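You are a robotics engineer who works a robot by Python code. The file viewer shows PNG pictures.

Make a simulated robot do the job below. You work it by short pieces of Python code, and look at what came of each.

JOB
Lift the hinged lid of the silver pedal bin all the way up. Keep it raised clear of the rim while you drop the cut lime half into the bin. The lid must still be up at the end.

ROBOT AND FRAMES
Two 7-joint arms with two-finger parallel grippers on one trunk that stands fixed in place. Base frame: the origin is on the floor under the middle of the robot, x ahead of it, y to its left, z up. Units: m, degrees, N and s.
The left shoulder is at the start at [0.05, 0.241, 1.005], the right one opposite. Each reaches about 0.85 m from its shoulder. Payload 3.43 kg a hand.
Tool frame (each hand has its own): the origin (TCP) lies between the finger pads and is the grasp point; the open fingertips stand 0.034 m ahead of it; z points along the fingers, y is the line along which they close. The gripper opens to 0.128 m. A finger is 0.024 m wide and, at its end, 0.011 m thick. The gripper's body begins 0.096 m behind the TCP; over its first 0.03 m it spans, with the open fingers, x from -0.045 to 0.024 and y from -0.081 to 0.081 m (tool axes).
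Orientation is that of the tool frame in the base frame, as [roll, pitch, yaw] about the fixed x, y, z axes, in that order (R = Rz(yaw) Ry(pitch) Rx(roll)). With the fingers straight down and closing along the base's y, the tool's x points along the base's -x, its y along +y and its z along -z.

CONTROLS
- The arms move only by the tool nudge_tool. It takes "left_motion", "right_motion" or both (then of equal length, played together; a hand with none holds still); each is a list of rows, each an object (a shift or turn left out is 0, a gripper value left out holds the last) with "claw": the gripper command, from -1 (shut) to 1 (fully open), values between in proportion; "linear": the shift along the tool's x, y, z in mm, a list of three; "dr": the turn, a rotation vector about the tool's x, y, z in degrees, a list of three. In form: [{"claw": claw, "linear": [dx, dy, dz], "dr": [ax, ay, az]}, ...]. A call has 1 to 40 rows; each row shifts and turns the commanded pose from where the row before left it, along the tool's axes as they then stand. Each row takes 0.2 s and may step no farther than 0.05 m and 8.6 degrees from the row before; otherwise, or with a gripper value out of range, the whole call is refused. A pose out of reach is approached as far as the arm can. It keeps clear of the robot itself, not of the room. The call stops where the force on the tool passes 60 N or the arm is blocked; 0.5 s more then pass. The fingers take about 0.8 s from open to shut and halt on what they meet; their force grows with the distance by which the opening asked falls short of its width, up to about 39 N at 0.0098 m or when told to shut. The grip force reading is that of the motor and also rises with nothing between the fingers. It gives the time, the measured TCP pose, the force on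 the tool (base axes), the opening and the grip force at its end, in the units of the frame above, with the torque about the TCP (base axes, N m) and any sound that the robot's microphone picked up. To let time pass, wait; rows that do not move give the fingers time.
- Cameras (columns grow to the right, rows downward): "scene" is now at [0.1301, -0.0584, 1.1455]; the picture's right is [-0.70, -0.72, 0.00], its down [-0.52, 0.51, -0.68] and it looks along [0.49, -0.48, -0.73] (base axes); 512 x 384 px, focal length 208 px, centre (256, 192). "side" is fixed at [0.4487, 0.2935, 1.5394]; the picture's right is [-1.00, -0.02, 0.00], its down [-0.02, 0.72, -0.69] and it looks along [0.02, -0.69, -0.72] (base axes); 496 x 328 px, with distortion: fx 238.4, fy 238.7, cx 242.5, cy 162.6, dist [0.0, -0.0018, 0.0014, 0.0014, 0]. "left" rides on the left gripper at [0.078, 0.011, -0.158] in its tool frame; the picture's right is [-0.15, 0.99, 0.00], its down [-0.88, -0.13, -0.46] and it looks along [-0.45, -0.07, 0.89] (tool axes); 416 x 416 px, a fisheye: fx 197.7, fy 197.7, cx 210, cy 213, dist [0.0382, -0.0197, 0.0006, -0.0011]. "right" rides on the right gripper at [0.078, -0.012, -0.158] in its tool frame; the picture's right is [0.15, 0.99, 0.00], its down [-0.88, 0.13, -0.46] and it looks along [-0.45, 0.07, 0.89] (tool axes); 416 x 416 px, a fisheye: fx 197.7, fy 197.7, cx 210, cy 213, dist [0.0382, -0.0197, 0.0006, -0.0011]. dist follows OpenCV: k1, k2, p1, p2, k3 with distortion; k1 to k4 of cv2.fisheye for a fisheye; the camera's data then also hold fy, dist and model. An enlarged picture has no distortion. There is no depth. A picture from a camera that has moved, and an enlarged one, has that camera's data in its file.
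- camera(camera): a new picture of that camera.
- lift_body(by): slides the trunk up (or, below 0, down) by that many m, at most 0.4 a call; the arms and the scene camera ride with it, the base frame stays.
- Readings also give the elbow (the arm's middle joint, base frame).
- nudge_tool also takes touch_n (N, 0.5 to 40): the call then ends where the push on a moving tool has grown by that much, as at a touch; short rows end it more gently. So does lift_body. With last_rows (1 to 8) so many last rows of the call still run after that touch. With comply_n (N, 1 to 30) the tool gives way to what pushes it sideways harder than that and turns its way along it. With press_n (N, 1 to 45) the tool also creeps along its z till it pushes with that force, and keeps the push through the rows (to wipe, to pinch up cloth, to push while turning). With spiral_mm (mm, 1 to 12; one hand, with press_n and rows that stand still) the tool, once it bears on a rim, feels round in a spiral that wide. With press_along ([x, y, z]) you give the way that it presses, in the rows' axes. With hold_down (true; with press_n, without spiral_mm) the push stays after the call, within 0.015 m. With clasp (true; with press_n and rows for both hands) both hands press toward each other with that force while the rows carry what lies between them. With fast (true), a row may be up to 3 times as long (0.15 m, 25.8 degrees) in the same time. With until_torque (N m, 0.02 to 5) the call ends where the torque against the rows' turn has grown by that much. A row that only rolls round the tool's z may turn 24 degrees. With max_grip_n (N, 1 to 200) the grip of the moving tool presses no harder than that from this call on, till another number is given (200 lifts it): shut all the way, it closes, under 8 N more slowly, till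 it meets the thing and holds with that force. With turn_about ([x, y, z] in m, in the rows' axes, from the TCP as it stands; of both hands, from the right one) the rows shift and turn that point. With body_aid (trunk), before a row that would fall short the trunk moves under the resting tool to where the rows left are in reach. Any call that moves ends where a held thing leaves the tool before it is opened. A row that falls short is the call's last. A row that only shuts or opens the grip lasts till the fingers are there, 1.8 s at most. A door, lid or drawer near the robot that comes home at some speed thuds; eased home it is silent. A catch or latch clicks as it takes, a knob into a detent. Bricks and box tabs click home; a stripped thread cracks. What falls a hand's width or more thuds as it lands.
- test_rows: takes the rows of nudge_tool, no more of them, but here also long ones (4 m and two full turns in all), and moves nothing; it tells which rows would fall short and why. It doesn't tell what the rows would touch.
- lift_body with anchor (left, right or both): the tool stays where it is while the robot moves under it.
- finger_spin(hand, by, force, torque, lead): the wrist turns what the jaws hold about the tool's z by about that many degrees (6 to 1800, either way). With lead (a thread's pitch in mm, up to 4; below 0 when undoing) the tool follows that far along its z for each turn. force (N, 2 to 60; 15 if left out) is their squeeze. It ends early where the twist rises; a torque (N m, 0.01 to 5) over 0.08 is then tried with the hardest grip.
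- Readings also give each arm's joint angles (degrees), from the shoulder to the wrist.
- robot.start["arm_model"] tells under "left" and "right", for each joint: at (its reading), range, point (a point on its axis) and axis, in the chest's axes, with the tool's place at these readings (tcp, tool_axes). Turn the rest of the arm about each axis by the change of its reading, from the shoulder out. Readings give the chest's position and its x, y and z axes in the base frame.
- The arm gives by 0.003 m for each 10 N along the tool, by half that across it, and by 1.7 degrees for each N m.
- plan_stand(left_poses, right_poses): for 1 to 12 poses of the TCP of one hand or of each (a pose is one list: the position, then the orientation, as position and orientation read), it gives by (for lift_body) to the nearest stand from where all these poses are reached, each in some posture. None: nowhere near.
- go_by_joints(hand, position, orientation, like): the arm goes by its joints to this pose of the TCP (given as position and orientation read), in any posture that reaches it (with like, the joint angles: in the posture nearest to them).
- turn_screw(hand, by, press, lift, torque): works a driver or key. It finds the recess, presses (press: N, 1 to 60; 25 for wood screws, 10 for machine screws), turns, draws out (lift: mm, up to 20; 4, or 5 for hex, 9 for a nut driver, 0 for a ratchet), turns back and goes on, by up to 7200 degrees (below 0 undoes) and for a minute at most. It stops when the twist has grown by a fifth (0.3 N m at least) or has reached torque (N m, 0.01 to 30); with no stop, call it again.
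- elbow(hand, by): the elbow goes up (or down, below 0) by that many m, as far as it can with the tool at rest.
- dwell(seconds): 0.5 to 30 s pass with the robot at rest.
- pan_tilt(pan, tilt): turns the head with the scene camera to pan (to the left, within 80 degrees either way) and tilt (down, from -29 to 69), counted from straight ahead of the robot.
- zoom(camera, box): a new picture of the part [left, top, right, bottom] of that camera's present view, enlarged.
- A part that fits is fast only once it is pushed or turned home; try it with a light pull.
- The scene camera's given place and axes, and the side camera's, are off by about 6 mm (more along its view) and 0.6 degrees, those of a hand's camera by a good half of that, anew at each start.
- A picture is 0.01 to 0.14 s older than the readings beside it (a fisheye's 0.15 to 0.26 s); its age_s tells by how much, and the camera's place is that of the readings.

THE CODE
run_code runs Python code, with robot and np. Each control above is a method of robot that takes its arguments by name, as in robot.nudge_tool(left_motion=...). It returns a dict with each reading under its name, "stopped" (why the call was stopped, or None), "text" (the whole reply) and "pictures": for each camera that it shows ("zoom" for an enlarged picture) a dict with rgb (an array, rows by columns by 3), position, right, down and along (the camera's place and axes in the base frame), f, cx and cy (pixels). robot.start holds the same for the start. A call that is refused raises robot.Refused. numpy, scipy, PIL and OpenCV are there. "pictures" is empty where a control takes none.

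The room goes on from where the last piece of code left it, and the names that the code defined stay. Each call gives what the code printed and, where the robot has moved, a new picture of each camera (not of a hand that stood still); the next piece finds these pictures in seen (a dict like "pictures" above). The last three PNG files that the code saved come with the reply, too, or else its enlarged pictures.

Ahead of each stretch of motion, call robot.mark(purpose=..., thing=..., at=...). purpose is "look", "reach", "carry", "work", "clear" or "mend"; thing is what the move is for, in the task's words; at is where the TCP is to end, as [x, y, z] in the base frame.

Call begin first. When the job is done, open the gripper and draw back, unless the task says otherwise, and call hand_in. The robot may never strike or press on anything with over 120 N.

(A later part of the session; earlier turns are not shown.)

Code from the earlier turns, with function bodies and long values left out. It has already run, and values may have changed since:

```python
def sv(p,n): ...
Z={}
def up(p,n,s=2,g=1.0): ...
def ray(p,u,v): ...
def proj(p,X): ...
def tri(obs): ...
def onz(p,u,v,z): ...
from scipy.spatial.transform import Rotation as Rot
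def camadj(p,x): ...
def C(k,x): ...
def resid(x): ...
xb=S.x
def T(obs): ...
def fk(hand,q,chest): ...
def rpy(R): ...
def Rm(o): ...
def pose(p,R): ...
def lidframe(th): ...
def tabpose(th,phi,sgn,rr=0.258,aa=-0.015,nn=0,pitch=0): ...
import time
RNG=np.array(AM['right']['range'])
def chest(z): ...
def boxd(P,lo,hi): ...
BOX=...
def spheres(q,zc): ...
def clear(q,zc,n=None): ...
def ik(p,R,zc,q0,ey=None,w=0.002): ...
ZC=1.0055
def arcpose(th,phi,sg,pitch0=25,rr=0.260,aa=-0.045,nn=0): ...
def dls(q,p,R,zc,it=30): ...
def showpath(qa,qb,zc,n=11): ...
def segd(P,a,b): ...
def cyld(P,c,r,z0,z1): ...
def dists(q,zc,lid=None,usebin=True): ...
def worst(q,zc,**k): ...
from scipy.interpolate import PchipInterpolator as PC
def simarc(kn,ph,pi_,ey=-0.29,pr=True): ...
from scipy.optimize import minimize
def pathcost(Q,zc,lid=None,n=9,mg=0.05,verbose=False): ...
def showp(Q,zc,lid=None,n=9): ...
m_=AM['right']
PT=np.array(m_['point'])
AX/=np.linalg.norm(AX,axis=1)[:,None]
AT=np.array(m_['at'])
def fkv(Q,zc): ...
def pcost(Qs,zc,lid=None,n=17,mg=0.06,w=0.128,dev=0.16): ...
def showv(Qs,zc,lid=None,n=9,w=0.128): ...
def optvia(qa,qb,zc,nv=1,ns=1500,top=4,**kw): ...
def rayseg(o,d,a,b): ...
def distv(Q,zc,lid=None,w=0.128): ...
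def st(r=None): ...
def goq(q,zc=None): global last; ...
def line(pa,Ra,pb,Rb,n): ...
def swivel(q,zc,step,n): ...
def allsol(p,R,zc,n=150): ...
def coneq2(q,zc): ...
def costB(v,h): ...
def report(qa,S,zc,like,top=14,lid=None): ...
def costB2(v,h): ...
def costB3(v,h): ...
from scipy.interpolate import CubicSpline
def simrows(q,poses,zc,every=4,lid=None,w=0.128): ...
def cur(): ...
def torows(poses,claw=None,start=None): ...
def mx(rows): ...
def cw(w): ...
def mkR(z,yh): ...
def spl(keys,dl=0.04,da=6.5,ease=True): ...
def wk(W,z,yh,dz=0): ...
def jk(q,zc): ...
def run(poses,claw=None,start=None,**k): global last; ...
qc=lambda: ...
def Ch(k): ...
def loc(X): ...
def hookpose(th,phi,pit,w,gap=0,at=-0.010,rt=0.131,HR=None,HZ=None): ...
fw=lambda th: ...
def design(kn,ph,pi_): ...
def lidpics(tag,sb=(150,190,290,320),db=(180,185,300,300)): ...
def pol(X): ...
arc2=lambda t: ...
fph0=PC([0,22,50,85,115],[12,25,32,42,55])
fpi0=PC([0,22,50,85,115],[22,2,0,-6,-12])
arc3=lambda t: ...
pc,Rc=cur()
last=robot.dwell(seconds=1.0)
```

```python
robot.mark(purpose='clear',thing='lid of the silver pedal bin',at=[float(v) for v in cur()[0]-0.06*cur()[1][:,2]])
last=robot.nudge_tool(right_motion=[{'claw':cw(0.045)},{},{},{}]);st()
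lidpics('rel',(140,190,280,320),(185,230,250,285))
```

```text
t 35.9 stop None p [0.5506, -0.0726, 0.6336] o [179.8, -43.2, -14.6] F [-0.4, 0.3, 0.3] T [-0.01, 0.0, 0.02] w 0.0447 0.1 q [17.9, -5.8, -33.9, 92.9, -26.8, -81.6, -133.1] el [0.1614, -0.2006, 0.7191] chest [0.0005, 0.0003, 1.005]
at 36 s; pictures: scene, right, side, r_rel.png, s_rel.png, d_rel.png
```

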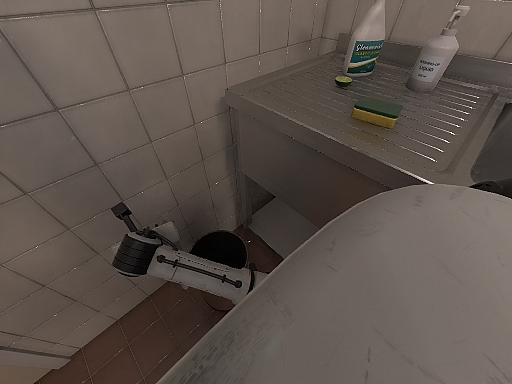

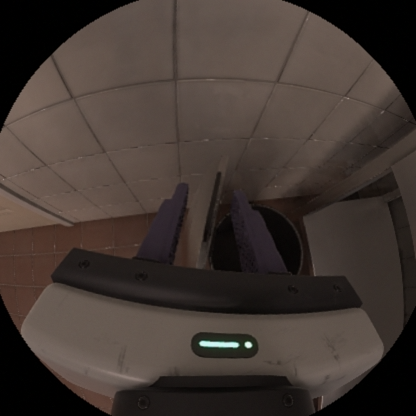

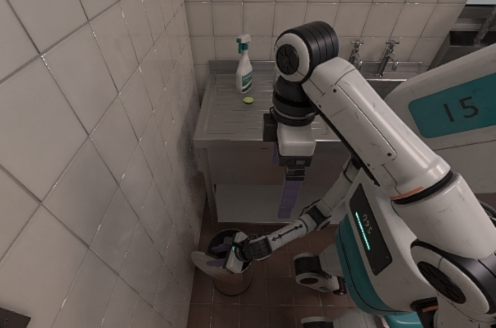

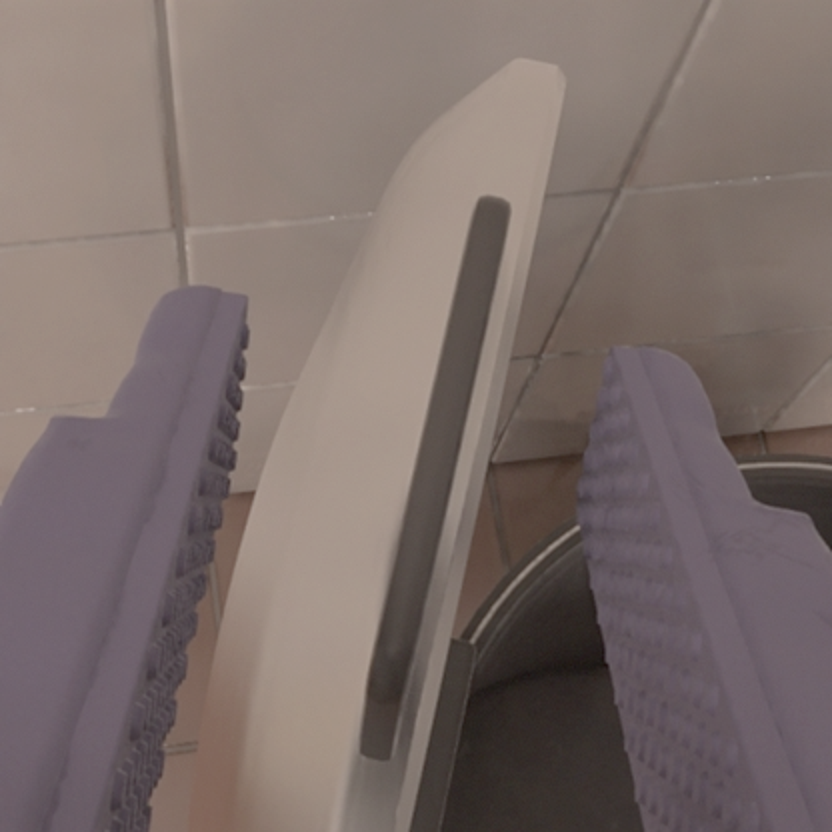

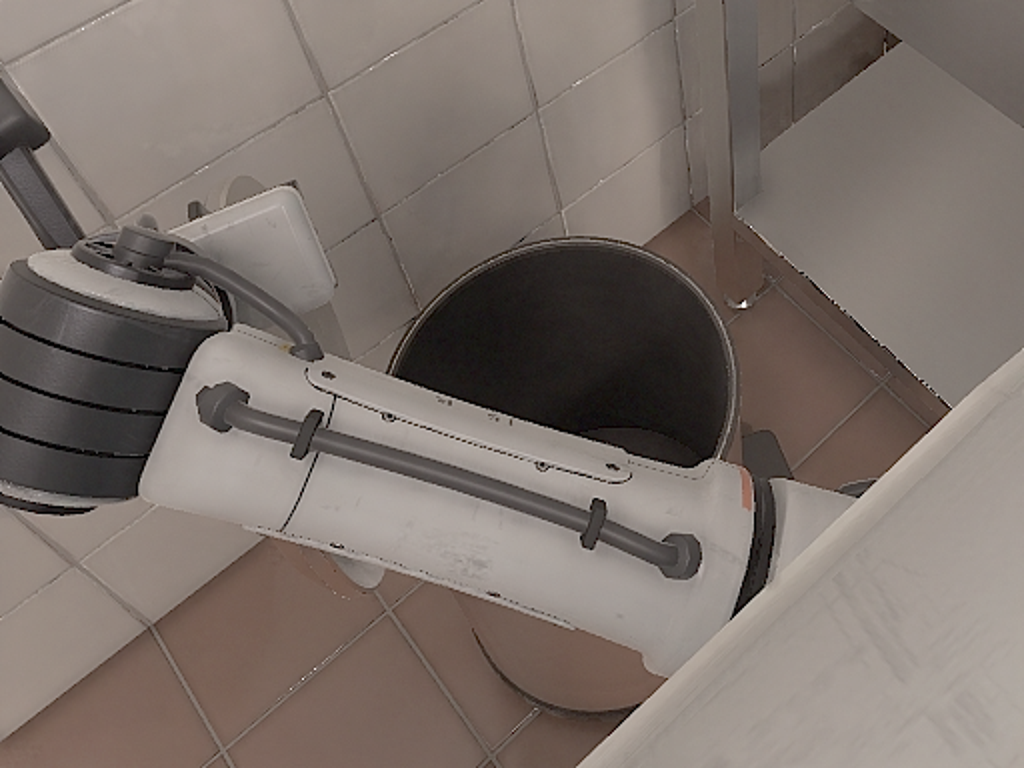

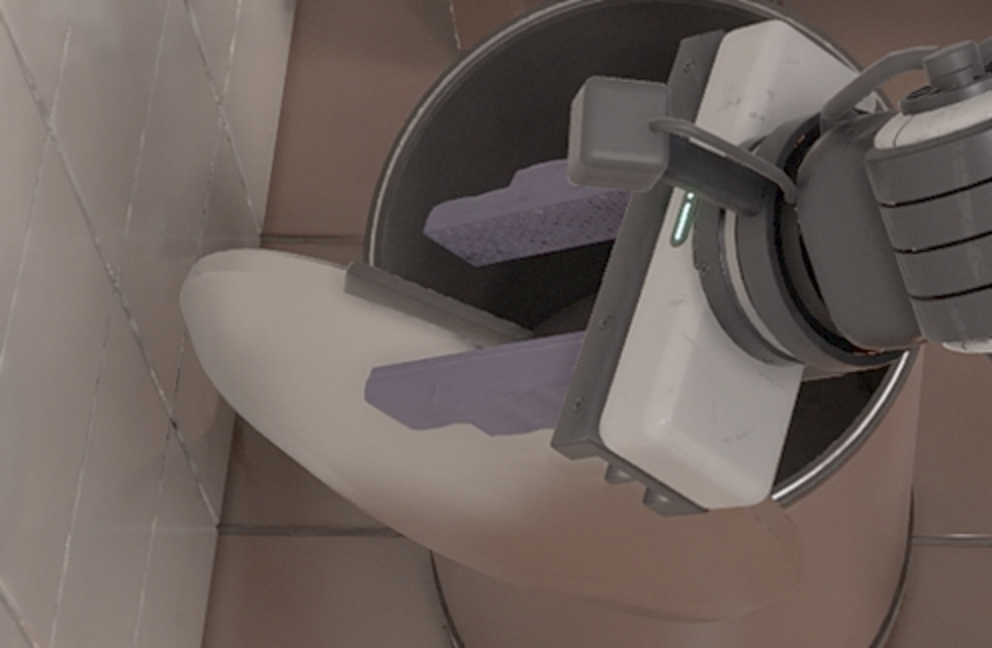

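```python
L=np.array([0.4394,-0.7256,0.9126])
def Rg(yaw,pit):
    y_,p_=np.radians([yaw,pit]);z=np.array([np.cos(p_)*np.cos(y_),np.cos(p_)*np.sin(y_),-np.sin(p_)])
    return mkR(z,[np.sin(y_),-np.cos(y_),0])
print(cur()[1],Rg(-15,47))
def armclear(Q,zc):
    p,R,J=fkv(Q,zc);s=np.linspace(0,1,8)[:,None]
    P=np.concatenate([J[:,1,None]+(J[:,3]-J[:,1])[:,None]*s,J[:,3,None]+(J[:,5]-J[:,3])[:,None]*s],1);r=np.r_[[0.053]*8,[0.043]*8]
    return np.min([ (boxd(P.reshape(-1,3),*BOX[k]).reshape(len(Q),-1)-r).min(1) for k in ('top','apron')],0),J
for hh in (0,0.08):
  for yaw in (-65,-90):
    for pit in (35,50):
        R=Rg(yaw,pit);p=L-0.02*R[:,2];print(hh,yaw,pit)
        for ey in (-0.26,-0.31,-0.36):
            q,e=ik(p,R,ZC+hh,np.array([65,15,40,70,-30,-80,-150.]),ey=ey);c,J=armclear(q[None],ZC+hh);print('   ',q.round(0),round(e,2),J[0,3],c)
```

```text
[[ 0.705 -0.254  0.662]
 [-0.184 -0.967 -0.176]
 [ 0.685  0.003 -0.729]] [[ 0.706 -0.259  0.659]
 [-0.189 -0.966 -0.177]
 [ 0.682 -0.    -0.731]]
0 -65 35
    [  41.   29.   34.  100.  -20.  -94. -172.] 0.02 [ 0.236 -0.403  0.815] [-0.036]
    [  41.   29.   34.  100.  -19.  -94. -172.] 0.01 [ 0.236 -0.403  0.815] [-0.036]
    [  41.   29.   34.  100.  -19.  -94. -172.] 0.01 [ 0.236 -0.403  0.815] [-0.036]
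0 -65 50
    [  52.   37.   29.   86.  -16. -107. -172.] 0.02 [ 0.253 -0.435  0.871] [-0.04]
    [  52.   37.   29.   86.  -16. -107. -172.] 0.02 [ 0.253 -0.435  0.871] [-0.04]
    [  52.   37.   29.   86.  -16. -107. -172.] 0.01 [ 0.253 -0.435  0.871] [-0.04]
0 -90 35
    [  74.    0.   60.   84.  -82.  -64. -165.] 0.0 [ 0.35  -0.26   0.929] [0.069]
    [  61.   10.   42.   84.  -66.  -80. -160.] 0.0 [ 0.323 -0.31   0.874] [0.03]
    [  54.   21.   30.   84.  -52.  -91. -153.] 0.0 [ 0.291 -0.36   0.849] [0.001]
0 -90 50
    [ 104.    3.   89.   73. -114.  -56. -163.] 0.0 [ 0.349 -0.276  1.082] [0.154]
    [  81.   10.   57.   73.  -79.  -80. -166.] 0.0 [ 0.351 -0.31   0.969] [0.084]
    [  69.   20.   39.   73.  -58.  -95. -161.] 0.0 [ 0.324 -0.36   0.918] [0.031]
0.08 -65 35
    [  33.   20.   41.  100.  -21.  -83. -172.] 0.02 [ 0.217 -0.362  0.853] [-0.005]
    [  33.   20.   41.  100.  -21.  -83. -172.] 0.01 [ 0.217 -0.363  0.853] [-0.005]
    [  33.   21.   41.  100.  -21.  -83. -172.] 0.0 [ 0.217 -0.363  0.853] [-0.005]
0.08 -65 50
    [  42.   30.   37.   89.  -17.  -98. -172.] 0.02 [ 0.238 -0.405  0.9  ] [-0.01]
    [  42.   30.   37.   89.  -17.  -98. -172.] 0.01 [ 0.238 -0.405  0.9  ] [-0.01]
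    [  42.   30.   37.   89.  -17.  -98. -172.] 0.01 [ 0.238 -0.405  0.9  ] [-0.01]
0.08 -90 35
    [  62.    0.   59.   85.  -75.  -62. -159.] 0.0 [ 0.328 -0.26   0.948] [0.076]
    [  49.   10.   43.   85.  -60.  -77. -152.] 0.0 [ 0.289 -0.31   0.9  ] [0.041]
    [  42.   21.   30.   85.  -46.  -88. -144.] 0.0 [ 0.253 -0.36   0.882] [0.012]
0.08 -90 50
    [  93.    2.   89.   76. -102.  -52. -165.] 0.0 [ 0.359 -0.272  1.1  ] [0.162]
    [  68.   10.   57.   76.  -68.  -79. -163.] 0.0 [ 0.334 -0.31   0.981] [0.092]
    [  56.   20.   39.   76.  -49.  -93. -154.] 0.0 [ 0.296 -0.36   0.937] [0.043]
at 36 s; pictures: none, as the robot has not moved
```

```python
def fkj(Q,zc):
    N=len(Q);R=np.tile(np.eye(3),(N,1,1));t=np.zeros((N,3));P=[];A=[]
    for i in range(7):
        P.append(R@PT[i]+t+chest(zc));A.append(R@AX[i])
        a=AX[i];K=np.array([[0,-a[2],a[1]],[a[2],0,-a[0]],[-a[1],a[0],0]]);th=np.radians(Q[:,i]-AT[i])[:,None,None]
        Ri=np.eye(3)+np.sin(th)*K+(1-np.cos(th))*(K@K)
        t=np.einsum('nij,nj->ni',R,PT[i]-Ri@PT[i])+t;R=R@Ri
    return R@np.array(m_['tcp'])+t+chest(zc),R@np.array(m_['tool_axes']).T,np.stack(P,1),np.stack(A,1)
def simv(q0,Pp,Rr,zc):
    N,M=Pp.shape[:2];Q=np.tile(q0,(N,1)).astype(float);out=[];err=[]
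    for m in range(M):
        for it in range(3):
            p,R,P,A=fkj(Q,zc);E=Rr[:,m]@R.transpose(0,2,1)
            e=np.c_[Pp[:,m]-p,0.15*np.c_[E[:,2,1]-E[:,1,2],E[:,0,2]-E[:,2,0],E[:,1,0]-E[:,0,1]]]
            J=np.concatenate([np.cross(A,p[:,None]-P),A*0.3],2).transpose(0,2,1)
            Q=Q+np.clip(np.degrees((J.transpose(0,2,1)@np.linalg.solve(J@J.transpose(0,2,1)+1e-4*np.eye(6),e[...,None]))[...,0]),-20,20)
        out.append(Q);err.append(np.linalg.norm(e,axis=1))
    return np.stack(out,1),np.stack(err,1)
def Rypr(E):
    sh=E.shape[:-1];E=E.reshape(-1,3)
    R=Rot.from_euler('ZYX',E,degrees=True).as_matrix()@np.array([[0,0,1],[0,-1,0],[1,0,0.]]);return R.reshape(*sh,3,3)
def ypr(R): return Rot.from_matrix(R@np.array([[0,0,1],[0,-1,0],[1,0,0.]])).as_euler('ZYX',degrees=True)
def trajcost(keys,tk,q0,zc,M=24,w=0.08,mg=0.06,skip={}):
    X=CubicSpline(tk,keys,axis=1,bc_type='natural')(np.linspace(0,1,M+1));N=len(X)
    Pp=X[:,1:,:3];Rr=Rypr(X[:,1:,3:]);Q,e=simv(q0,Pp,Rr,zc)
    D=distv(Q.reshape(-1,7),zc,95,w)[3];D={k:v.reshape(N,M) for k,v in D.items()}
    D['arm']=armclear(Q.reshape(-1,7),zc)[0].reshape(N,M)
    dP=np.diff(X[:,:,:3],axis=1);dE=np.radians(np.diff(X[:,:,3:],axis=1))
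    c=np.linalg.norm(dP,axis=2).sum(1)+0.2*np.linalg.norm(dE,axis=2).sum(1)+0.03*np.linalg.norm(np.radians(np.diff(Q,axis=1)),axis=2).sum(1)+50*e.sum(1)
    c+=100*(np.diff(dP,axis=1)**2).sum((1,2))+3*(np.diff(dE,axis=1)**2).sum((1,2))
    for k,v in D.items():
        m=0.025 if k in('torso','thigh') else mg
        c+=150*(np.maximum(0,m-v[:,skip.get(k,slice(None))])**2).sum(1)
    c+=0.003*(np.maximum(0,np.maximum(RNG[:,0]+9-Q,Q-RNG[:,1]+9))**2).sum((1,2))+0.003*(np.maximum(0,28-Q[:,:,3])**2).sum(1)
    return c
def optim(mk,x0,sc,cost,it=60):
    def fg(u):
        U=np.r_[u[None],u+1e-4*np.eye(len(u))];c=cost(np.array([mk(v*sc) for v in U]));return c[0],(c[1:]-c[0])/1e-4
    s=minimize(fg,x0/sc,jac=True,method='L-BFGS-B',options={'maxiter':it});return s.fun,s.x*sc
pc,Rc=cur();e0=ypr(Rc);print(e0)
def mk(x):
    R=Rg(x[12],x[13]);pg=L-0.02*R[:,2]
    return np.array([np.r_[pc,e0],np.r_[pc+[-0.005,-0.003,0.05],e0+[-1,-4,0]],x[:6],x[6:12],np.r_[pg-0.06*R[:,2]+[0,0,0.02],x[12],x[13],0],np.r_[pg,x[12],x[13],0]])
tk=[0,0.08,0.36,0.63,0.9,1]
sc=np.array([.1,.1,.1,20,20,20]*2+[20,20.]);t0=time.time()
cst=lambda K:trajcost(K,tk,qc(),ZC,skip={'lid':slice(3,None),'top':slice(0,-4),'apron':slice(0,-4)})+0.002*np.maximum(0,np.abs(K[:,-1,4]-52)-8)**2
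o=[optim(mk,np.array(x0),sc,cst) for x0 in ([0.57,-0.2,0.85,-45,40,0,0.52,-0.45,1.02,-80,45,0,-98,50],[0.55,-0.2,0.85,-70,40,10,0.5,-0.42,1.02,-95,50,10,-105,55])]
print([(round(a,2),b) for a,b in o],time.time()-t0)
xo=min(o,key=lambda a:a[0])[1];KS=mk(xo)
PL=spl([(k[:3],Rypr(k[3:])) for k in KS[:-1]],dl=0.035,da=6);print(len(PL));q=simrows(qc(),PL,ZC,2,lid=95,w=0.08)
```

```text
[-14.892  46.8    -0.213]
[(np.float64(1.92), array([   0.538,   -0.248,    0.914,  -48.56 ,   19.568,   13.03 ,    0.538,   -0.56 ,    1.032,  -87.068,   25.745,   12.619, -120.424,   46.955])), (np.float64(1.92), array([   0.538,   -0.248,    0.914,  -48.608,   19.567,   13.024,    0.538,   -0.56 ,    1.032,  -87.061,   25.728,   12.6  , -120.445,   46.893]))] 5.005236864089966
27
   1 [  19.   -6.  -35.  100.  -30.  -87. -134.] 0.0 [ 0.545 -0.076  0.685] [ 0.71 -0.2  -0.68] el [ 0.164 -0.197  0.72 ] [(0.025, 'torso'), (0.067, 'lid')]
   3 [  21.   -7.  -37.  107.  -37.  -93. -134.] 0.0 [ 0.539 -0.091  0.753] [ 0.76 -0.27 -0.59] el [ 0.173 -0.192  0.725] [(0.025, 'torso'), (0.095, 'thigh')]
   5 [  24.   -8.  -37.  111.  -45.  -99. -132.] 0.0 [ 0.535 -0.124  0.812] [ 0.78 -0.39 -0.49] el [ 0.188 -0.189  0.732] [(0.026, 'torso'), (0.109, 'thigh')]
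   7 [  28.   -7.  -35.  113.  -52. -102. -130.] 0.0 [ 0.535 -0.167  0.857] [ 0.74 -0.53 -0.41] el [ 0.207 -0.19   0.742] [(0.031, 'torso'), (0.129, 'lhand')]
   9 [  33.   -6.  -30.  112.  -57. -105. -129.] 0.0 [ 0.536 -0.221  0.898] [ 0.67 -0.66 -0.35] el [ 0.23  -0.199  0.756] [(0.041, 'torso'), (0.105, 'lhand')]
   11 [  38.   -4.  -24.  110.  -59. -106. -129.] 0.0 [ 0.54  -0.28   0.933] [ 0.57 -0.76 -0.32] el [ 0.255 -0.214  0.774] [(0.056, 'torso'), (0.087, 'lhand')]
   13 [  44.    0.  -18.  107.  -60. -106. -130.] 0.0 [ 0.545 -0.342  0.965] [ 0.47 -0.83 -0.3 ] el [ 0.279 -0.236  0.795] [(0.068, 'lhand'), (0.068, 'top')]
   15 [  50.    4.  -12.  101.  -59. -106. -131.] 0.0 [ 0.549 -0.405  0.993] [ 0.36 -0.88 -0.31] el [ 0.299 -0.26   0.821] [(0.059, 'top'), (0.077, 'lhand')]
   17 [  56.    8.   -6.   93.  -58. -105. -132.] 0.0 [ 0.549 -0.471  1.016] [ 0.25 -0.91 -0.33] el [ 0.317 -0.286  0.852] [(0.081, 'top'), (0.112, 'torso')]
   19 [  64.   13.   -1.   81.  -58. -104. -131.] 0.0 [ 0.543 -0.538  1.03 ] [ 0.1  -0.91 -0.4 ] el [ 0.33  -0.311  0.891] [(0.085, 'top'), (0.105, 'apron')]
   21 [  72.   17.    4.   67.  -59. -106. -128.] 0.0 [ 0.525 -0.596  1.029] [-0.06 -0.86 -0.51] el [ 0.338 -0.335  0.934] [(0.066, 'top'), (0.101, 'apron')]
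   23 [  79.   21.    8.   53.  -59. -108. -123.] 0.0 [ 0.502 -0.636  1.015] [-0.2  -0.76 -0.62] el [ 0.337 -0.356  0.972] [(0.065, 'top'), (0.111, 'apron')]
   25 [  89.   26.   11.   35.  -60. -109. -116.] 0.0 [ 0.474 -0.67   0.996] [-0.32 -0.63 -0.71] el [ 0.327 -0.382  1.018] [(0.063, 'top'), (0.084, 'bottle')]
   26 [  92.   28.   12.   28.  -60. -108. -113.] 0.0 [ 0.467 -0.679  0.991] [-0.35 -0.59 -0.73] el [ 0.321 -0.39   1.036] [(0.058, 'top'), (0.073, 'bottle')]
at 36 s; pictures: none, as the robot has not moved
```

```python
def extra(K,tk,q0,zc):
    X=CubicSpline(tk,K,axis=1,bc_type='natural')(np.linspace(0,1,25));Q,e=simv(q0,X[:,1:,:3],Rypr(X[:,1:,3:]),zc)
    return 0.002*(np.maximum(0,48-Q[:,:,3])**2).sum(1)
def mk(x):
    R=Rg(x[12],x[13]);pg=L-0.02*R[:,2]
    return np.array([np.r_[pc,e0],np.r_[pc+[-0.005,-0.003,0.05],e0+[-1,-4,0]],x[:6],x[6:12],np.r_[pg-0.055*R[:,2]+[0,0,0.015],x[12],x[13],0],np.r_[pg,x[12],x[13],0]])
cst=lambda K:trajcost(K,tk,qc(),ZC,mg=0.055,skip={'lid':slice(3,None),'top':slice(0,-5),'apron':slice(0,-5)})+0.004*np.maximum(0,np.abs(K[:,-1,4]-48)-6)**2+extra(K,tk,qc(),ZC)
f,xo=optim(mk,xo,sc,cst,100);print(f,xo);KS=mk(xo)
PL=spl([(k[:3],Rypr(k[3:])) for k in KS[:-1]],dl=0.035,da=6);print(len(PL));q=simrows(qc(),PL,ZC,3,lid=95,w=0.08)
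q=simrows(q,line(*PL[-1],KS[-1,:3],PL[-1][1],6),ZC,6,w=0.08);print(armclear(q[None],ZC)[0])
print(robot.test_rows(right_motion=torows(PL+[(KS[-1,:3],PL[-1][1])]))['text'])
```

```text
1.756858772423485 [  0.471  -0.193   0.822 -29.688   6.335  21.037   0.412  -0.382   0.991 -79.03   16.466  11.226 -93.339  47.99 ]
28
   2 [  18.   -5.  -37.  106.  -34.  -89. -134.] 0.0 [ 0.539 -0.083  0.719] [ 0.76 -0.22 -0.62] el [ 0.16  -0.201  0.718] [(0.028, 'torso'), (0.084, 'thigh')]
   5 [  11.    1.  -40.  119.  -46.  -84. -124.] 0.0 [ 0.513 -0.122  0.774] [ 0.88 -0.28 -0.39] el [ 0.125 -0.232  0.704] [(0.036, 'torso'), (0.068, 'thigh')]
   8 [   5.    6.  -42.  124.  -62.  -80. -108.] 0.0 [ 0.483 -0.171  0.807] [ 0.89 -0.42 -0.17] el [ 0.09  -0.26   0.698] [(0.03, 'torso'), (0.063, 'thigh')]
   11 [   5.    3.  -40.  128.  -76.  -88. -107.] 0.0 [ 0.451 -0.229  0.858] [ 0.76 -0.64 -0.07] el [ 0.094 -0.244  0.698] [(0.024, 'torso'), (0.054, 'thigh')]
   14 [  16.   -6.  -32.  128.  -84.  -99. -124.] 0.0 [ 0.428 -0.284  0.92 ] [ 0.53 -0.84 -0.12] el [ 0.153 -0.201  0.715] [(0.026, 'torso'), (0.077, 'thigh')]
   17 [  33.  -10.  -18.  124.  -88. -106. -144.] 0.0 [ 0.414 -0.352  0.977] [ 0.26 -0.94 -0.23] el [ 0.232 -0.182  0.761] [(0.033, 'torso'), (0.067, 'lhand')]
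   20 [  49.   -6.    3.  116.  -83. -107. -157.] 0.0 [ 0.414 -0.451  1.006] [ 0.08 -0.91 -0.41] el [ 0.297 -0.212  0.819] [(0.069, 'torso'), (0.074, 'top')]
   23 [  61.    3.   20.  103.  -72. -106. -161.] 0.0 [ 0.425 -0.556  1.002] [ 0.02 -0.81 -0.58] el [ 0.329 -0.265  0.871] [(0.058, 'sponge'), (0.069, 'top')]
   26 [  72.   15.   31.   80.  -65. -102. -160.] 0.0 [ 0.44  -0.658  0.986] [-0.03 -0.69 -0.72] el [ 0.338 -0.331  0.93 ] [(0.053, 'top'), (0.058, 'sponge')]
   27 [  74.   17.   32.   74.  -65. -101. -159.] 0.0 [ 0.442 -0.675  0.983] [-0.04 -0.67 -0.74] el [ 0.337 -0.343  0.942] [(0.05, 'top'), (0.064, 'sponge')]
   5 [  68.   19.   38.   72.  -60.  -94. -156.] 0.0 [ 0.44  -0.712  0.927] [-0.04 -0.67 -0.74] el [ 0.324 -0.357  0.914] [(-0.005, 'top'), (0.045, 'apron')]
[0.032]
every row is in reach
at 36 s; pictures: scene, side
```

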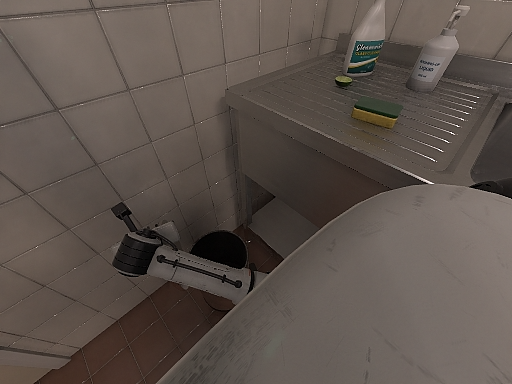

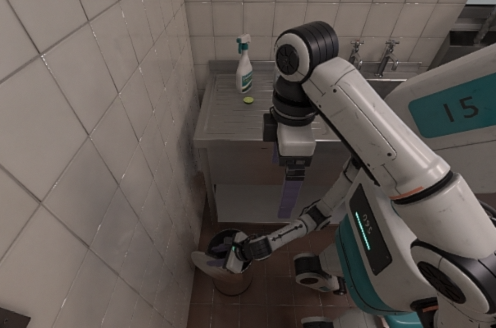

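```python
xa=min(o,key=lambda a:a[0])[1];xm=0.55*xa+0.45*xo;xm[13]=49;print(xm);KS=mk(xm)
PL=spl([(k[:3],Rypr(k[3:])) for k in KS[:-1]],dl=0.035,da=6);print(len(PL));qpl=simrows(qc(),PL,ZC,3,lid=95,w=0.08)
q=simrows(qpl,line(*PL[-1],KS[-1,:3],PL[-1][1],6),ZC,6,w=0.08);print(armclear(q[None],ZC)[0])
print(robot.test_rows(right_motion=torows(PL+[(KS[-1,:3],PL[-1][1])]))['text'],mx(torows(PL)))
for p,R in PL[:6]:print([pol(p+R@[-0.012,y,0.034]) for y in (-0.022,0.022)])
```

```text
[   0.508   -0.223    0.873  -40.068   13.613   16.633    0.482   -0.48     1.014  -83.451   21.569   11.992 -108.235   49.   ]
25
   2 [  19.   -6.  -36.  105.  -33.  -90. -134.] 0.0 [ 0.541 -0.083  0.72 ] [ 0.74 -0.23 -0.63] el [ 0.165 -0.197  0.72 ] [(0.026, 'torso'), (0.088, 'thigh')]
   5 [  18.   -4.  -38.  115.  -46.  -93. -129.] 0.0 [ 0.526 -0.128  0.799] [ 0.82 -0.36 -0.44] el [ 0.162 -0.208  0.717] [(0.034, 'torso'), (0.088, 'thigh')]
   8 [  19.   -2.  -37.  120.  -58.  -95. -122.] 0.0 [ 0.512 -0.193  0.852] [ 0.79 -0.55 -0.28] el [ 0.165 -0.221  0.718] [(0.042, 'torso'), (0.096, 'thigh')]
   11 [  26.   -1.  -29.  120.  -65. -100. -123.] 0.0 [ 0.501 -0.275  0.91 ] [ 0.63 -0.75 -0.2 ] el [ 0.2   -0.228  0.734] [(0.051, 'torso'), (0.115, 'top')]
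   14 [  38.    1.  -18.  115.  -68. -106. -132.] 0.0 [ 0.493 -0.362  0.968] [ 0.4  -0.89 -0.23] el [ 0.255 -0.241  0.772] [(0.055, 'top'), (0.07, 'torso')]
   17 [  51.    6.   -6.  104.  -68. -110. -139.] 0.0 [ 0.484 -0.458  1.009] [ 0.15 -0.93 -0.33] el [ 0.302 -0.273  0.826] [(0.075, 'top'), (0.1, 'lhand')]
   20 [  63.   13.    8.   88.  -64. -111. -141.] 0.0 [ 0.472 -0.561  1.013] [-0.04 -0.85 -0.53] el [ 0.327 -0.315  0.885] [(0.079, 'top'), (0.097, 'sponge')]
   23 [  76.   23.   19.   61.  -60. -109. -137.] 0.0 [ 0.457 -0.662  0.989] [-0.18 -0.66 -0.73] el [ 0.329 -0.369  0.956] [(0.045, 'top'), (0.071, 'sponge')]
   24 [  79.   25.   20.   55.  -60. -108. -135.] 0.0 [ 0.455 -0.679  0.984] [-0.21 -0.62 -0.75] el [ 0.326 -0.38   0.973] [(0.048, 'top'), (0.07, 'sponge')]
   5 [  72.   28.   25.   56.  -56. -103. -134.] 0.0 [ 0.444 -0.713  0.928] [-0.21 -0.62 -0.75] el [ 0.313 -0.393  0.938] [(-0.005, 'top'), (0.044, 'bottle')]
[0.014]
every row is in reach (np.float64(35.0), np.float64(6.0))
[array([-0.011,  0.272, 99.872]), array([-0.007,  0.268, 90.613])]
[array([-0.012,  0.307, 98.053]), array([-0.008,  0.304, 89.833])]
[array([-0.011,  0.341, 95.918]), array([-0.008,  0.339, 88.514])]
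[array([-0.008,  0.374, 93.33 ]), array([-0.008,  0.373, 86.577])]
[array([-0.004,  0.402, 90.667]), array([-0.006,  0.401, 84.396])]
[array([ 0.001,  0.426, 88.049]), array([-0.004,  0.425, 82.163])]
at 36 s; pictures: scene, side
```

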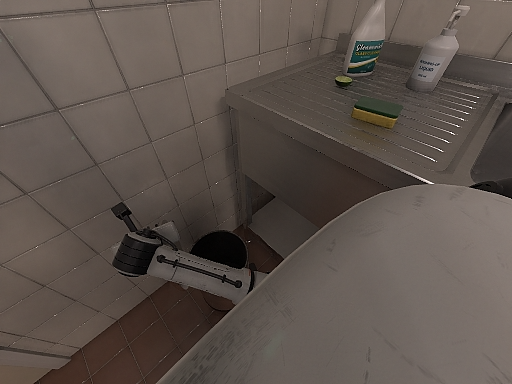

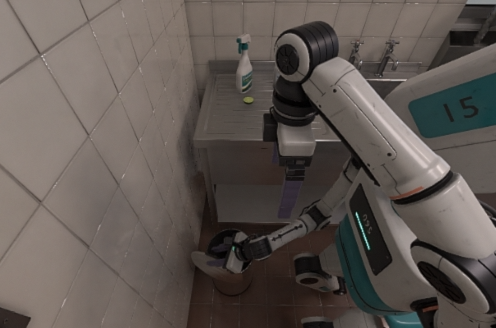

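```python
def extra2(K,tk,q0,zc):
    X=CubicSpline(tk,K,axis=1,bc_type='natural')(np.linspace(0,1,25));Q,e=simv(q0,X[:,1:,:3],Rypr(X[:,1:,3:]),zc)
    return 0.002*(np.maximum(0,42-Q[:,:,3])**2).sum(1)+2000*np.maximum(0,0.06-armclear(Q[:,-1],zc)[0])**2
cst=lambda K:trajcost(K,tk,qc(),ZC,mg=0.055,skip={'lid':slice(3,None),'top':slice(0,-5),'apron':slice(0,-5)})+0.004*np.maximum(0,np.abs(K[:,-1,4]-52)-8)**2+extra2(K,tk,qc(),ZC)
oo=[optim(mk,x,sc,cst,120) for x in (xo,np.array([0.52,-0.22,0.8,-60,20,20,0.45,-0.42,0.99,-95,25,10,-98,52]))]
for f,x in oo:
    print(f,x);KS=mk(x)
    PL=spl([(k[:3],Rypr(k[3:])) for k in KS[:-1]],dl=0.035,da=6);print(len(PL));qpl=simrows(qc(),PL,ZC,3,lid=95,w=0.08)
    q=simrows(qpl,line(*PL[-1],KS[-1,:3],PL[-1][1],6),ZC,6,w=0.08);print(armclear(q[None],ZC)[0])
    print(robot.test_rows(right_motion=torows(PL+[(KS[-1,:3],PL[-1][1])]))['text'])
```

```text
1.902552016500164 [  0.45   -0.225   0.848 -37.583   1.35   27.221   0.358  -0.418   1.018 -87.755  21.733  17.349 -93.225  53.803]
31
   2 [  18.   -6.  -37.  105.  -33.  -89. -134.] 0.0 [ 0.54  -0.082  0.717] [ 0.75 -0.22 -0.63] el [ 0.162 -0.199  0.719] [(0.027, 'torso'), (0.086, 'thigh')]
   5 [  13.   -0.  -40.  118.  -45.  -86. -126.] 0.0 [ 0.517 -0.118  0.779] [ 0.87 -0.29 -0.4 ] el [ 0.135 -0.226  0.707] [(0.04, 'torso'), (0.072, 'thigh')]
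   8 [   7.    5.  -42.  124.  -60.  -81. -111.] 0.0 [ 0.49  -0.164  0.81 ] [ 0.9  -0.4  -0.19] el [ 0.101 -0.255  0.699] [(0.031, 'torso'), (0.066, 'thigh')]
   11 [  3.   7. -41. 127. -75. -84. -99.] 0.0 [ 0.456 -0.217  0.842] [ 0.81 -0.58 -0.03] el [ 0.081 -0.264  0.697] [(0.026, 'torso'), (0.062, 'thigh')]
   14 [   7.    0.  -37.  131.  -85.  -94. -105.] 0.0 [ 0.416 -0.27   0.893] [ 0.62 -0.79 -0.03] el [ 0.102 -0.232  0.699] [(0.022, 'torso'), (0.051, 'thigh')]
   17 [  19.   -9.  -28.  133.  -93. -102. -125.] 0.0 [ 0.382 -0.321  0.95 ] [ 0.37 -0.92 -0.14] el [ 0.167 -0.185  0.723] [(0.018, 'torso'), (0.082, 'top')]
   20 [  38.  -13.  -11.  128.  -97. -106. -147.] 0.0 [ 0.36  -0.383  1.003] [ 0.12 -0.95 -0.29] el [ 0.252 -0.167  0.782] [(0.031, 'torso'), (0.044, 'lhand')]
   23 [  57.   -8.   11.  118.  -90. -106. -161.] 0.0 [ 0.367 -0.478  1.027] [-0.02 -0.87 -0.49] el [ 0.319 -0.203  0.854] [(0.073, 'torso'), (0.09, 'top')]
   26 [  69.    2.   28.  101.  -78. -104. -165.] 0.0 [ 0.398 -0.574  1.015] [-0.02 -0.75 -0.66] el [ 0.345 -0.26   0.91 ] [(0.057, 'sponge'), (0.08, 'top')]
   29 [  80.   14.   38.   74.  -71. -101. -162.] 0.0 [ 0.435 -0.666  0.992] [-0.03 -0.61 -0.79] el [ 0.346 -0.329  0.969] [(0.058, 'top'), (0.06, 'sponge')]
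   30 [  82.   17.   39.   68.  -70. -100. -160.] 0.0 [ 0.442 -0.681  0.988] [-0.03 -0.59 -0.81] el [ 0.343 -0.343  0.981] [(0.054, 'top'), (0.068, 'sponge')]
   5 [  76.   19.   44.   67.  -66.  -94. -159.] 0.0 [ 0.44  -0.714  0.929] [-0.03 -0.59 -0.81] el [ 0.334 -0.355  0.949] [(-0.005, 'top'), (0.045, 'apron')]
[0.052]
every row is in reach
1.897639399914336 [  0.451  -0.223   0.844 -36.101   0.673  26.091   0.366  -0.415   1.016 -88.834  20.895  13.587 -93.26   53.787]
31
   2 [  18.   -6.  -37.  105.  -33.  -89. -134.] 0.0 [ 0.54  -0.082  0.718] [ 0.75 -0.22 -0.62] el [ 0.162 -0.2    0.719] [(0.027, 'torso'), (0.085, 'thigh')]
   5 [  12.    0.  -40.  118.  -46.  -85. -125.] 0.0 [ 0.516 -0.119  0.778] [ 0.87 -0.28 -0.4 ] el [ 0.132 -0.229  0.706] [(0.039, 'torso'), (0.072, 'thigh')]
   8 [   6.    6.  -42.  124.  -61.  -80. -110.] 0.0 [ 0.488 -0.165  0.809] [ 0.9  -0.39 -0.17] el [ 0.096 -0.261  0.699] [(0.033, 'torso'), (0.067, 'thigh')]
   11 [  2.   7. -41. 127. -76. -83. -98.] 0.0 [ 0.453 -0.22   0.842] [ 0.82 -0.58 -0.02] el [ 0.076 -0.269  0.697] [(0.025, 'torso'), (0.063, 'thigh')]
   14 [   6.    0.  -37.  131.  -86.  -93. -107.] 0.0 [ 0.415 -0.272  0.894] [ 0.61 -0.79 -0.02] el [ 0.101 -0.232  0.699] [(0.022, 'torso'), (0.05, 'thigh')]
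   17 [  19.   -9.  -28.  131.  -93. -102. -127.] 0.0 [ 0.386 -0.319  0.949] [ 0.36 -0.92 -0.13] el [ 0.167 -0.185  0.723] [(0.017, 'torso'), (0.083, 'top')]
   20 [  38.  -13.  -12.  126.  -97. -105. -147.] 0.0 [ 0.368 -0.379  0.999] [ 0.11 -0.95 -0.28] el [ 0.249 -0.167  0.779] [(0.03, 'torso'), (0.046, 'lhand')]
   23 [  56.   -8.   10.  116.  -91. -106. -161.] 0.0 [ 0.374 -0.473  1.024] [-0.04 -0.88 -0.47] el [ 0.316 -0.201  0.85 ] [(0.071, 'torso'), (0.091, 'top')]
   26 [  68.    1.   27.  100.  -79. -104. -165.] 0.0 [ 0.402 -0.571  1.014] [-0.03 -0.76 -0.65] el [ 0.344 -0.258  0.907] [(0.058, 'sponge'), (0.08, 'top')]
   29 [  80.   14.   38.   74.  -71. -101. -162.] 0.0 [ 0.436 -0.666  0.992] [-0.03 -0.61 -0.79] el [ 0.346 -0.329  0.968] [(0.058, 'top'), (0.06, 'sponge')]
   30 [  82.   17.   39.   68.  -70. -100. -160.] 0.0 [ 0.442 -0.681  0.988] [-0.03 -0.59 -0.81] el [ 0.343 -0.343  0.981] [(0.054, 'top'), (0.068, 'sponge')]
   5 [  76.   19.   44.   67.  -66.  -94. -159.] 0.0 [ 0.44  -0.714  0.929] [-0.03 -0.59 -0.81] el [ 0.334 -0.355  0.949] [(-0.005, 'top'), (0.045, 'apron')]
[0.052]
every row is in reach
at 36 s; pictures: scene, side
```

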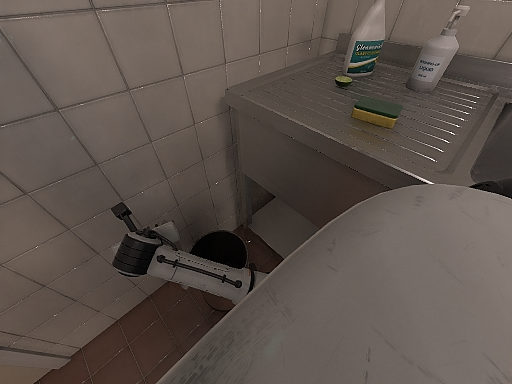

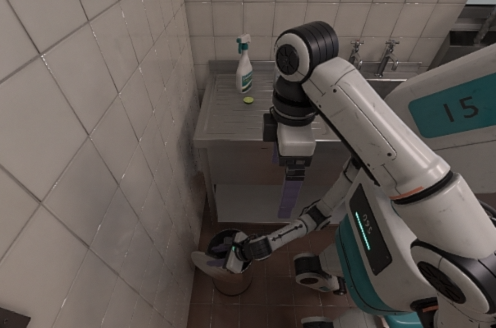

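```python
xm=0.6*oo[1][1]+0.4*xo;KS=mk(xm);print(xm)
PL=spl([(k[:3],Rypr(k[3:])) for k in KS[:-1]],dl=0.035,da=6);qpl=simrows(qc(),PL,ZC,4,lid=95,w=0.08)
camd=lambda PP:(boxd(np.array([p+R@[0.087,-0.012,-0.175] for p,R in PP]),[0.352,-0.1,1.147],[0.392,0.08,1.3])-0.03).min()
tx=robot.test_rows(right_motion=torows(PL))['text'];print(tx,camd(PL))
if tx=='every row is in reach' and camd(PL)>0.025:
    robot.mark(purpose='reach',thing='cut lime half',at=[float(v) for v in KS[-1,:3]])
    run(PL,[cw(w) for w in np.interp(np.arange(len(PL)),[0,16,22],[0.045,0.045,0.08])]);print('pred',qpl)
    Z['r_l2']=robot.zoom(camera='right',box=[140,130,280,270])['pictures']['zoom']
    Z['d_l2']=robot.zoom(camera='side',box=[205,60,295,120])['pictures']['zoom']
    Z['s_l2']=robot.zoom(camera='scene',box=[300,30,390,105])['pictures']['zoom']
    for k in ['r_l2','d_l2','s_l2']: up(Z[k],k+'.png',2,0.7)
```

```text
[  0.459  -0.211   0.836 -33.536   2.938  24.069   0.385  -0.402   1.006 -84.912  19.123  12.643 -93.291  51.468]
   3 [  17.   -4.  -38.  111.  -37.  -88. -132.] 0.0 [ 0.532 -0.094  0.744] [ 0.8  -0.24 -0.55] el [ 0.153 -0.208  0.714] [(0.032, 'torso'), (0.08, 'thigh')]
   7 [   7.    4.  -41.  123.  -56.  -81. -115.] 0.0 [ 0.497 -0.15   0.797] [ 0.9  -0.35 -0.25] el [ 0.105 -0.251  0.7  ] [(0.032, 'torso'), (0.066, 'thigh')]
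   11 [   3.    6.  -41.  127.  -76.  -84. -101.] 0.0 [ 0.452 -0.221  0.844] [ 0.8  -0.59 -0.04] el [ 0.08  -0.261  0.697] [(0.025, 'torso'), (0.059, 'thigh')]
   15 [  13.   -5.  -33.  130.  -87.  -98. -119.] 0.0 [ 0.41  -0.289  0.92 ] [ 0.51 -0.86 -0.09] el [ 0.138 -0.203  0.71 ] [(0.026, 'torso'), (0.065, 'thigh')]
   19 [  36.  -12.  -14.  125.  -94. -106. -146.] 0.0 [ 0.386 -0.369  0.991] [ 0.17 -0.95 -0.26] el [ 0.243 -0.172  0.772] [(0.031, 'torso'), (0.052, 'lhand')]
   23 [  58.   -5.   14.  112.  -84. -106. -162.] 0.0 [ 0.397 -0.499  1.016] [-0.   -0.86 -0.51] el [ 0.322 -0.222  0.856] [(0.081, 'sponge'), (0.083, 'top')]
   27 [  73.   10.   32.   86.  -70. -103. -163.] 0.0 [ 0.429 -0.631  0.997] [-0.02 -0.69 -0.72] el [ 0.345 -0.304  0.931] [(0.055, 'sponge'), (0.063, 'top')]
   29 [  79.   17.   36.   70.  -68. -100. -160.] 0.0 [ 0.442 -0.679  0.986] [-0.04 -0.62 -0.78] el [ 0.341 -0.342  0.965] [(0.053, 'top'), (0.066, 'sponge')]
every row is in reach 0.08506722324335962
t 42.4 stop None p [0.4421, -0.6809, 0.9826] o [179.9, -38.0, -93.2] F [-0.7, -0.6, 0.2] T [-0.01, 0.03, 0.03] w 0.0796 0.0 q [80.0, 15.7, 38.8, 69.5, -70.1, -98.4, -160.1] el [0.3431, -0.3382, 0.9689] chest [-0.0007, -0.0007, 1.0052]
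pred [  78.99    16.673   36.143   70.381  -67.922 -100.352 -159.761]
at 42 s; pictures: scene, right, side, r_l2.png, d_l2.png, s_l2.png
```

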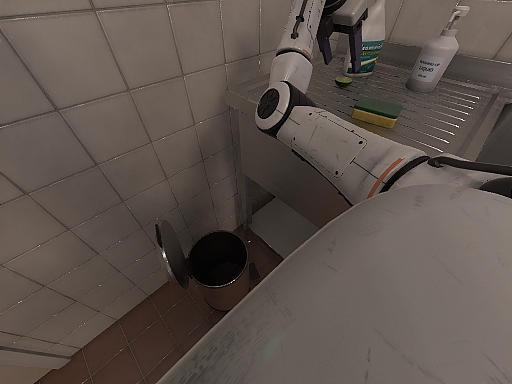

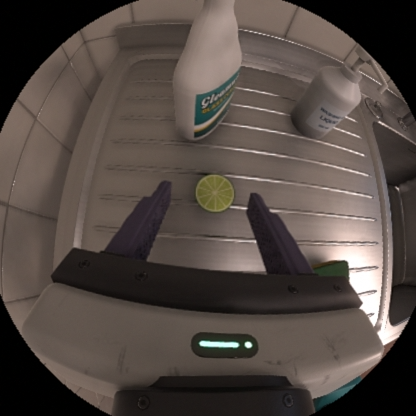

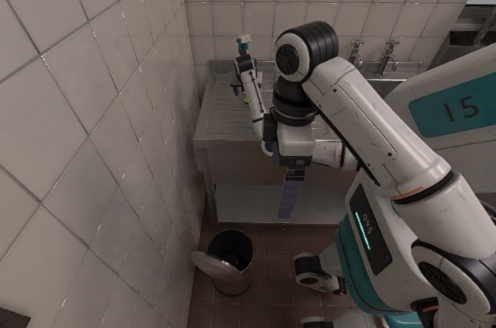

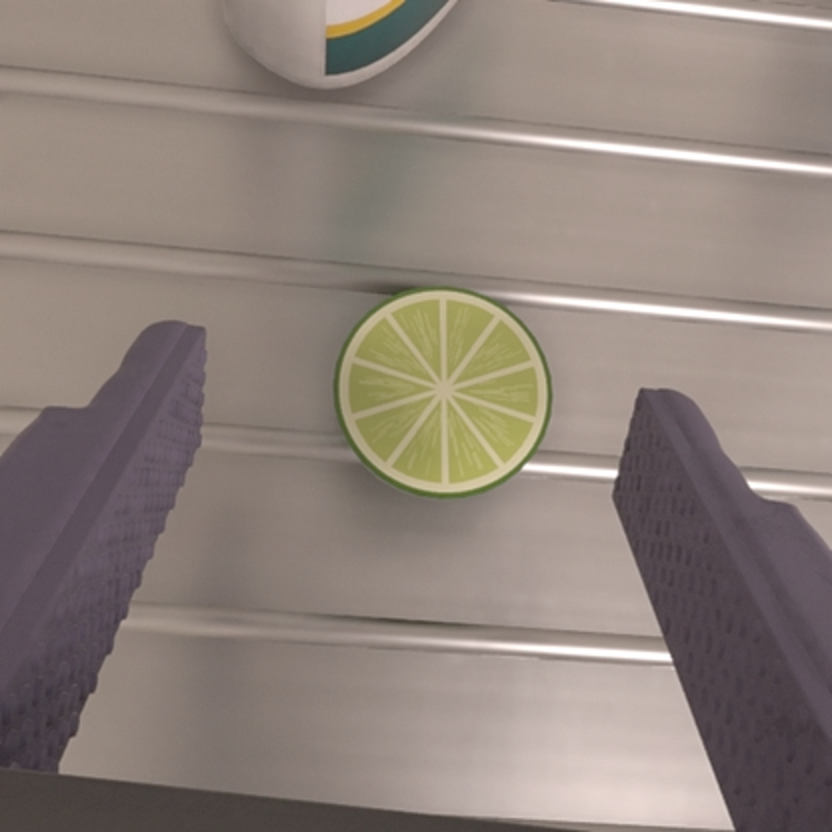

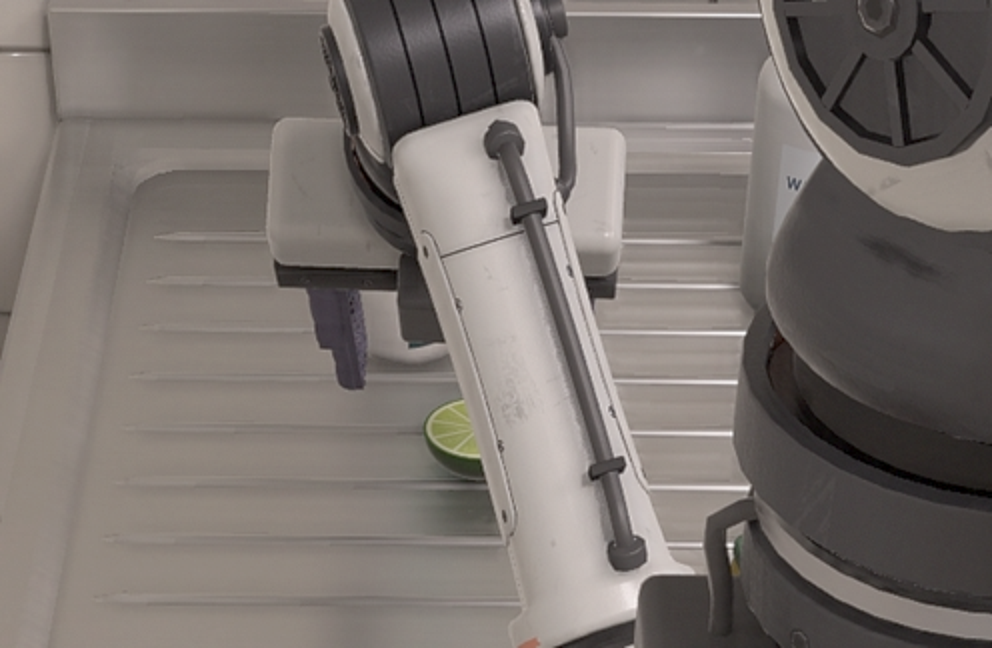

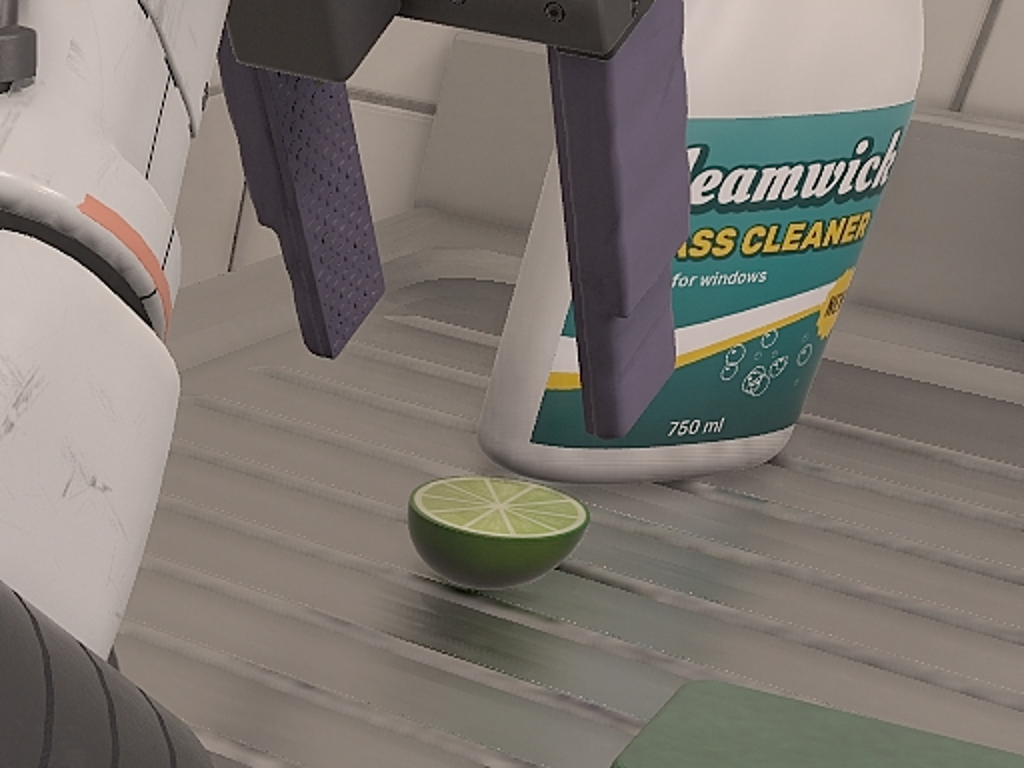

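```python
np.set_printoptions(precision=4)
pc,Rc=cur();w=last['right_grip_width']
tips={'A+':[0.012,-w/2,0.034],'A-':[-0.012,-w/2,0.034],'B+':[0.012,w/2,0.034],'B-':[-0.012,w/2,0.034]}
obs={'r':{'A+':(206,327),'A-':(201,440),'B+':(640,389),'B-':(613,495)},'s':{'A+':(385,289),'A-':(334,358),'B-':(588,432)}}
cs_={'r':Ch('r_l2'),'s':C('s_l2',xb)};off={}
for k in obs:
    d=np.array([2*proj(cs_[k],pc+Rc@tips[n])-u for n,u in obs[k].items()]);off[k]=d.mean(0);print(k,d.round(1).tolist())
L2,r=tri([(cs_['r'],*((np.array([444,389])+off['r'])/2)),(cs_['s'],*((np.array([500,506])+off['s'])/2))]);print(L2,r,Rc.T@(L2-pc))
print('dia',np.linalg.norm(onz(cs_['r'],334/2,390/2,L2[2])-onz(cs_['r'],552/2,392/2,L2[2])))
o_,d_=ray(cs_['s'],*((np.array([478,590])+off['s'])/2));v=L2-o_;print('dome radius below',np.linalg.norm(v-d_*(v@d_)))
print('bottle label corner',tri([(cs_['r'],*((np.array([326,75])+off['r'])/2)),(cs_['s'],*((np.array([531,442])+off['s'])/2))]))
np.set_printoptions(precision=3)
```

```text
r [[15.9, 0.4], [12.6, 4.5], [1.7, -0.8], [-0.9, 4.3]]
s [[18.4, 0.9], [16.6, 3.9], [11.0, 0.0]]
[ 0.4317 -0.7193  0.9156] [0.0001 0.0001] [-0.0106  0.0081  0.0768]
dia 0.05112626119091551
dome radius below 0.022100618963326733
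bottle label corner (array([ 0.465 , -0.8013,  0.9072]), array([0.0003, 0.0003]))
at 42 s; pictures: none, as the robot has not moved
```

```python
pg=L2-Rc@np.array([-0.001,0,0.0205]);print(pg)
PG=spl([(pc,Rc),(pg-0.025*Rc[:,2]+[0,0,0.004],Rc),(pg,Rc)],dl=0.012)
q=simrows(qc(),PG,ZC,99,w=0.08);ac=armclear(q[None],ZC)[0];print(ac)
if ac[0]>0.03:
    robot.mark(purpose='reach',thing='cut lime half',at=[float(v) for v in pg])
    run(PG)
    Z['r_l3']=robot.zoom(camera='right',box=[140,130,280,270])['pictures']['zoom']
    Z['s_l3']=robot.zoom(camera='scene',box=[305,45,385,105])['pictures']['zoom']
    for k in ['r_l3','s_l3']: up(Z[k],k+'.png',2,0.7)
```

```text
[ 0.432 -0.708  0.932]
   5 [  74.   17.   43.   72.  -67.  -94. -160.] 0.0 [ 0.432 -0.708  0.932] [-0.04 -0.61 -0.79] el [ 0.335 -0.346  0.939] [(-0.001, 'top'), (0.049, 'apron')]
[0.053]
t 43.8 stop None p [0.4338, -0.7099, 0.9309] o [180.0, -38.2, -93.1] F [0.4, 0.0, 0.1] T [0.03, -0.01, -0.02] w 0.0796 0.0 q [73.7, 17.6, 43.2, 71.1, -65.9, -93.7, -160.1] el [0.335, -0.3477, 0.9362] chest [-0.0007, -0.0008, 1.0053]
at 44 s; pictures: scene, right, side, r_l3.png, s_l3.png
```

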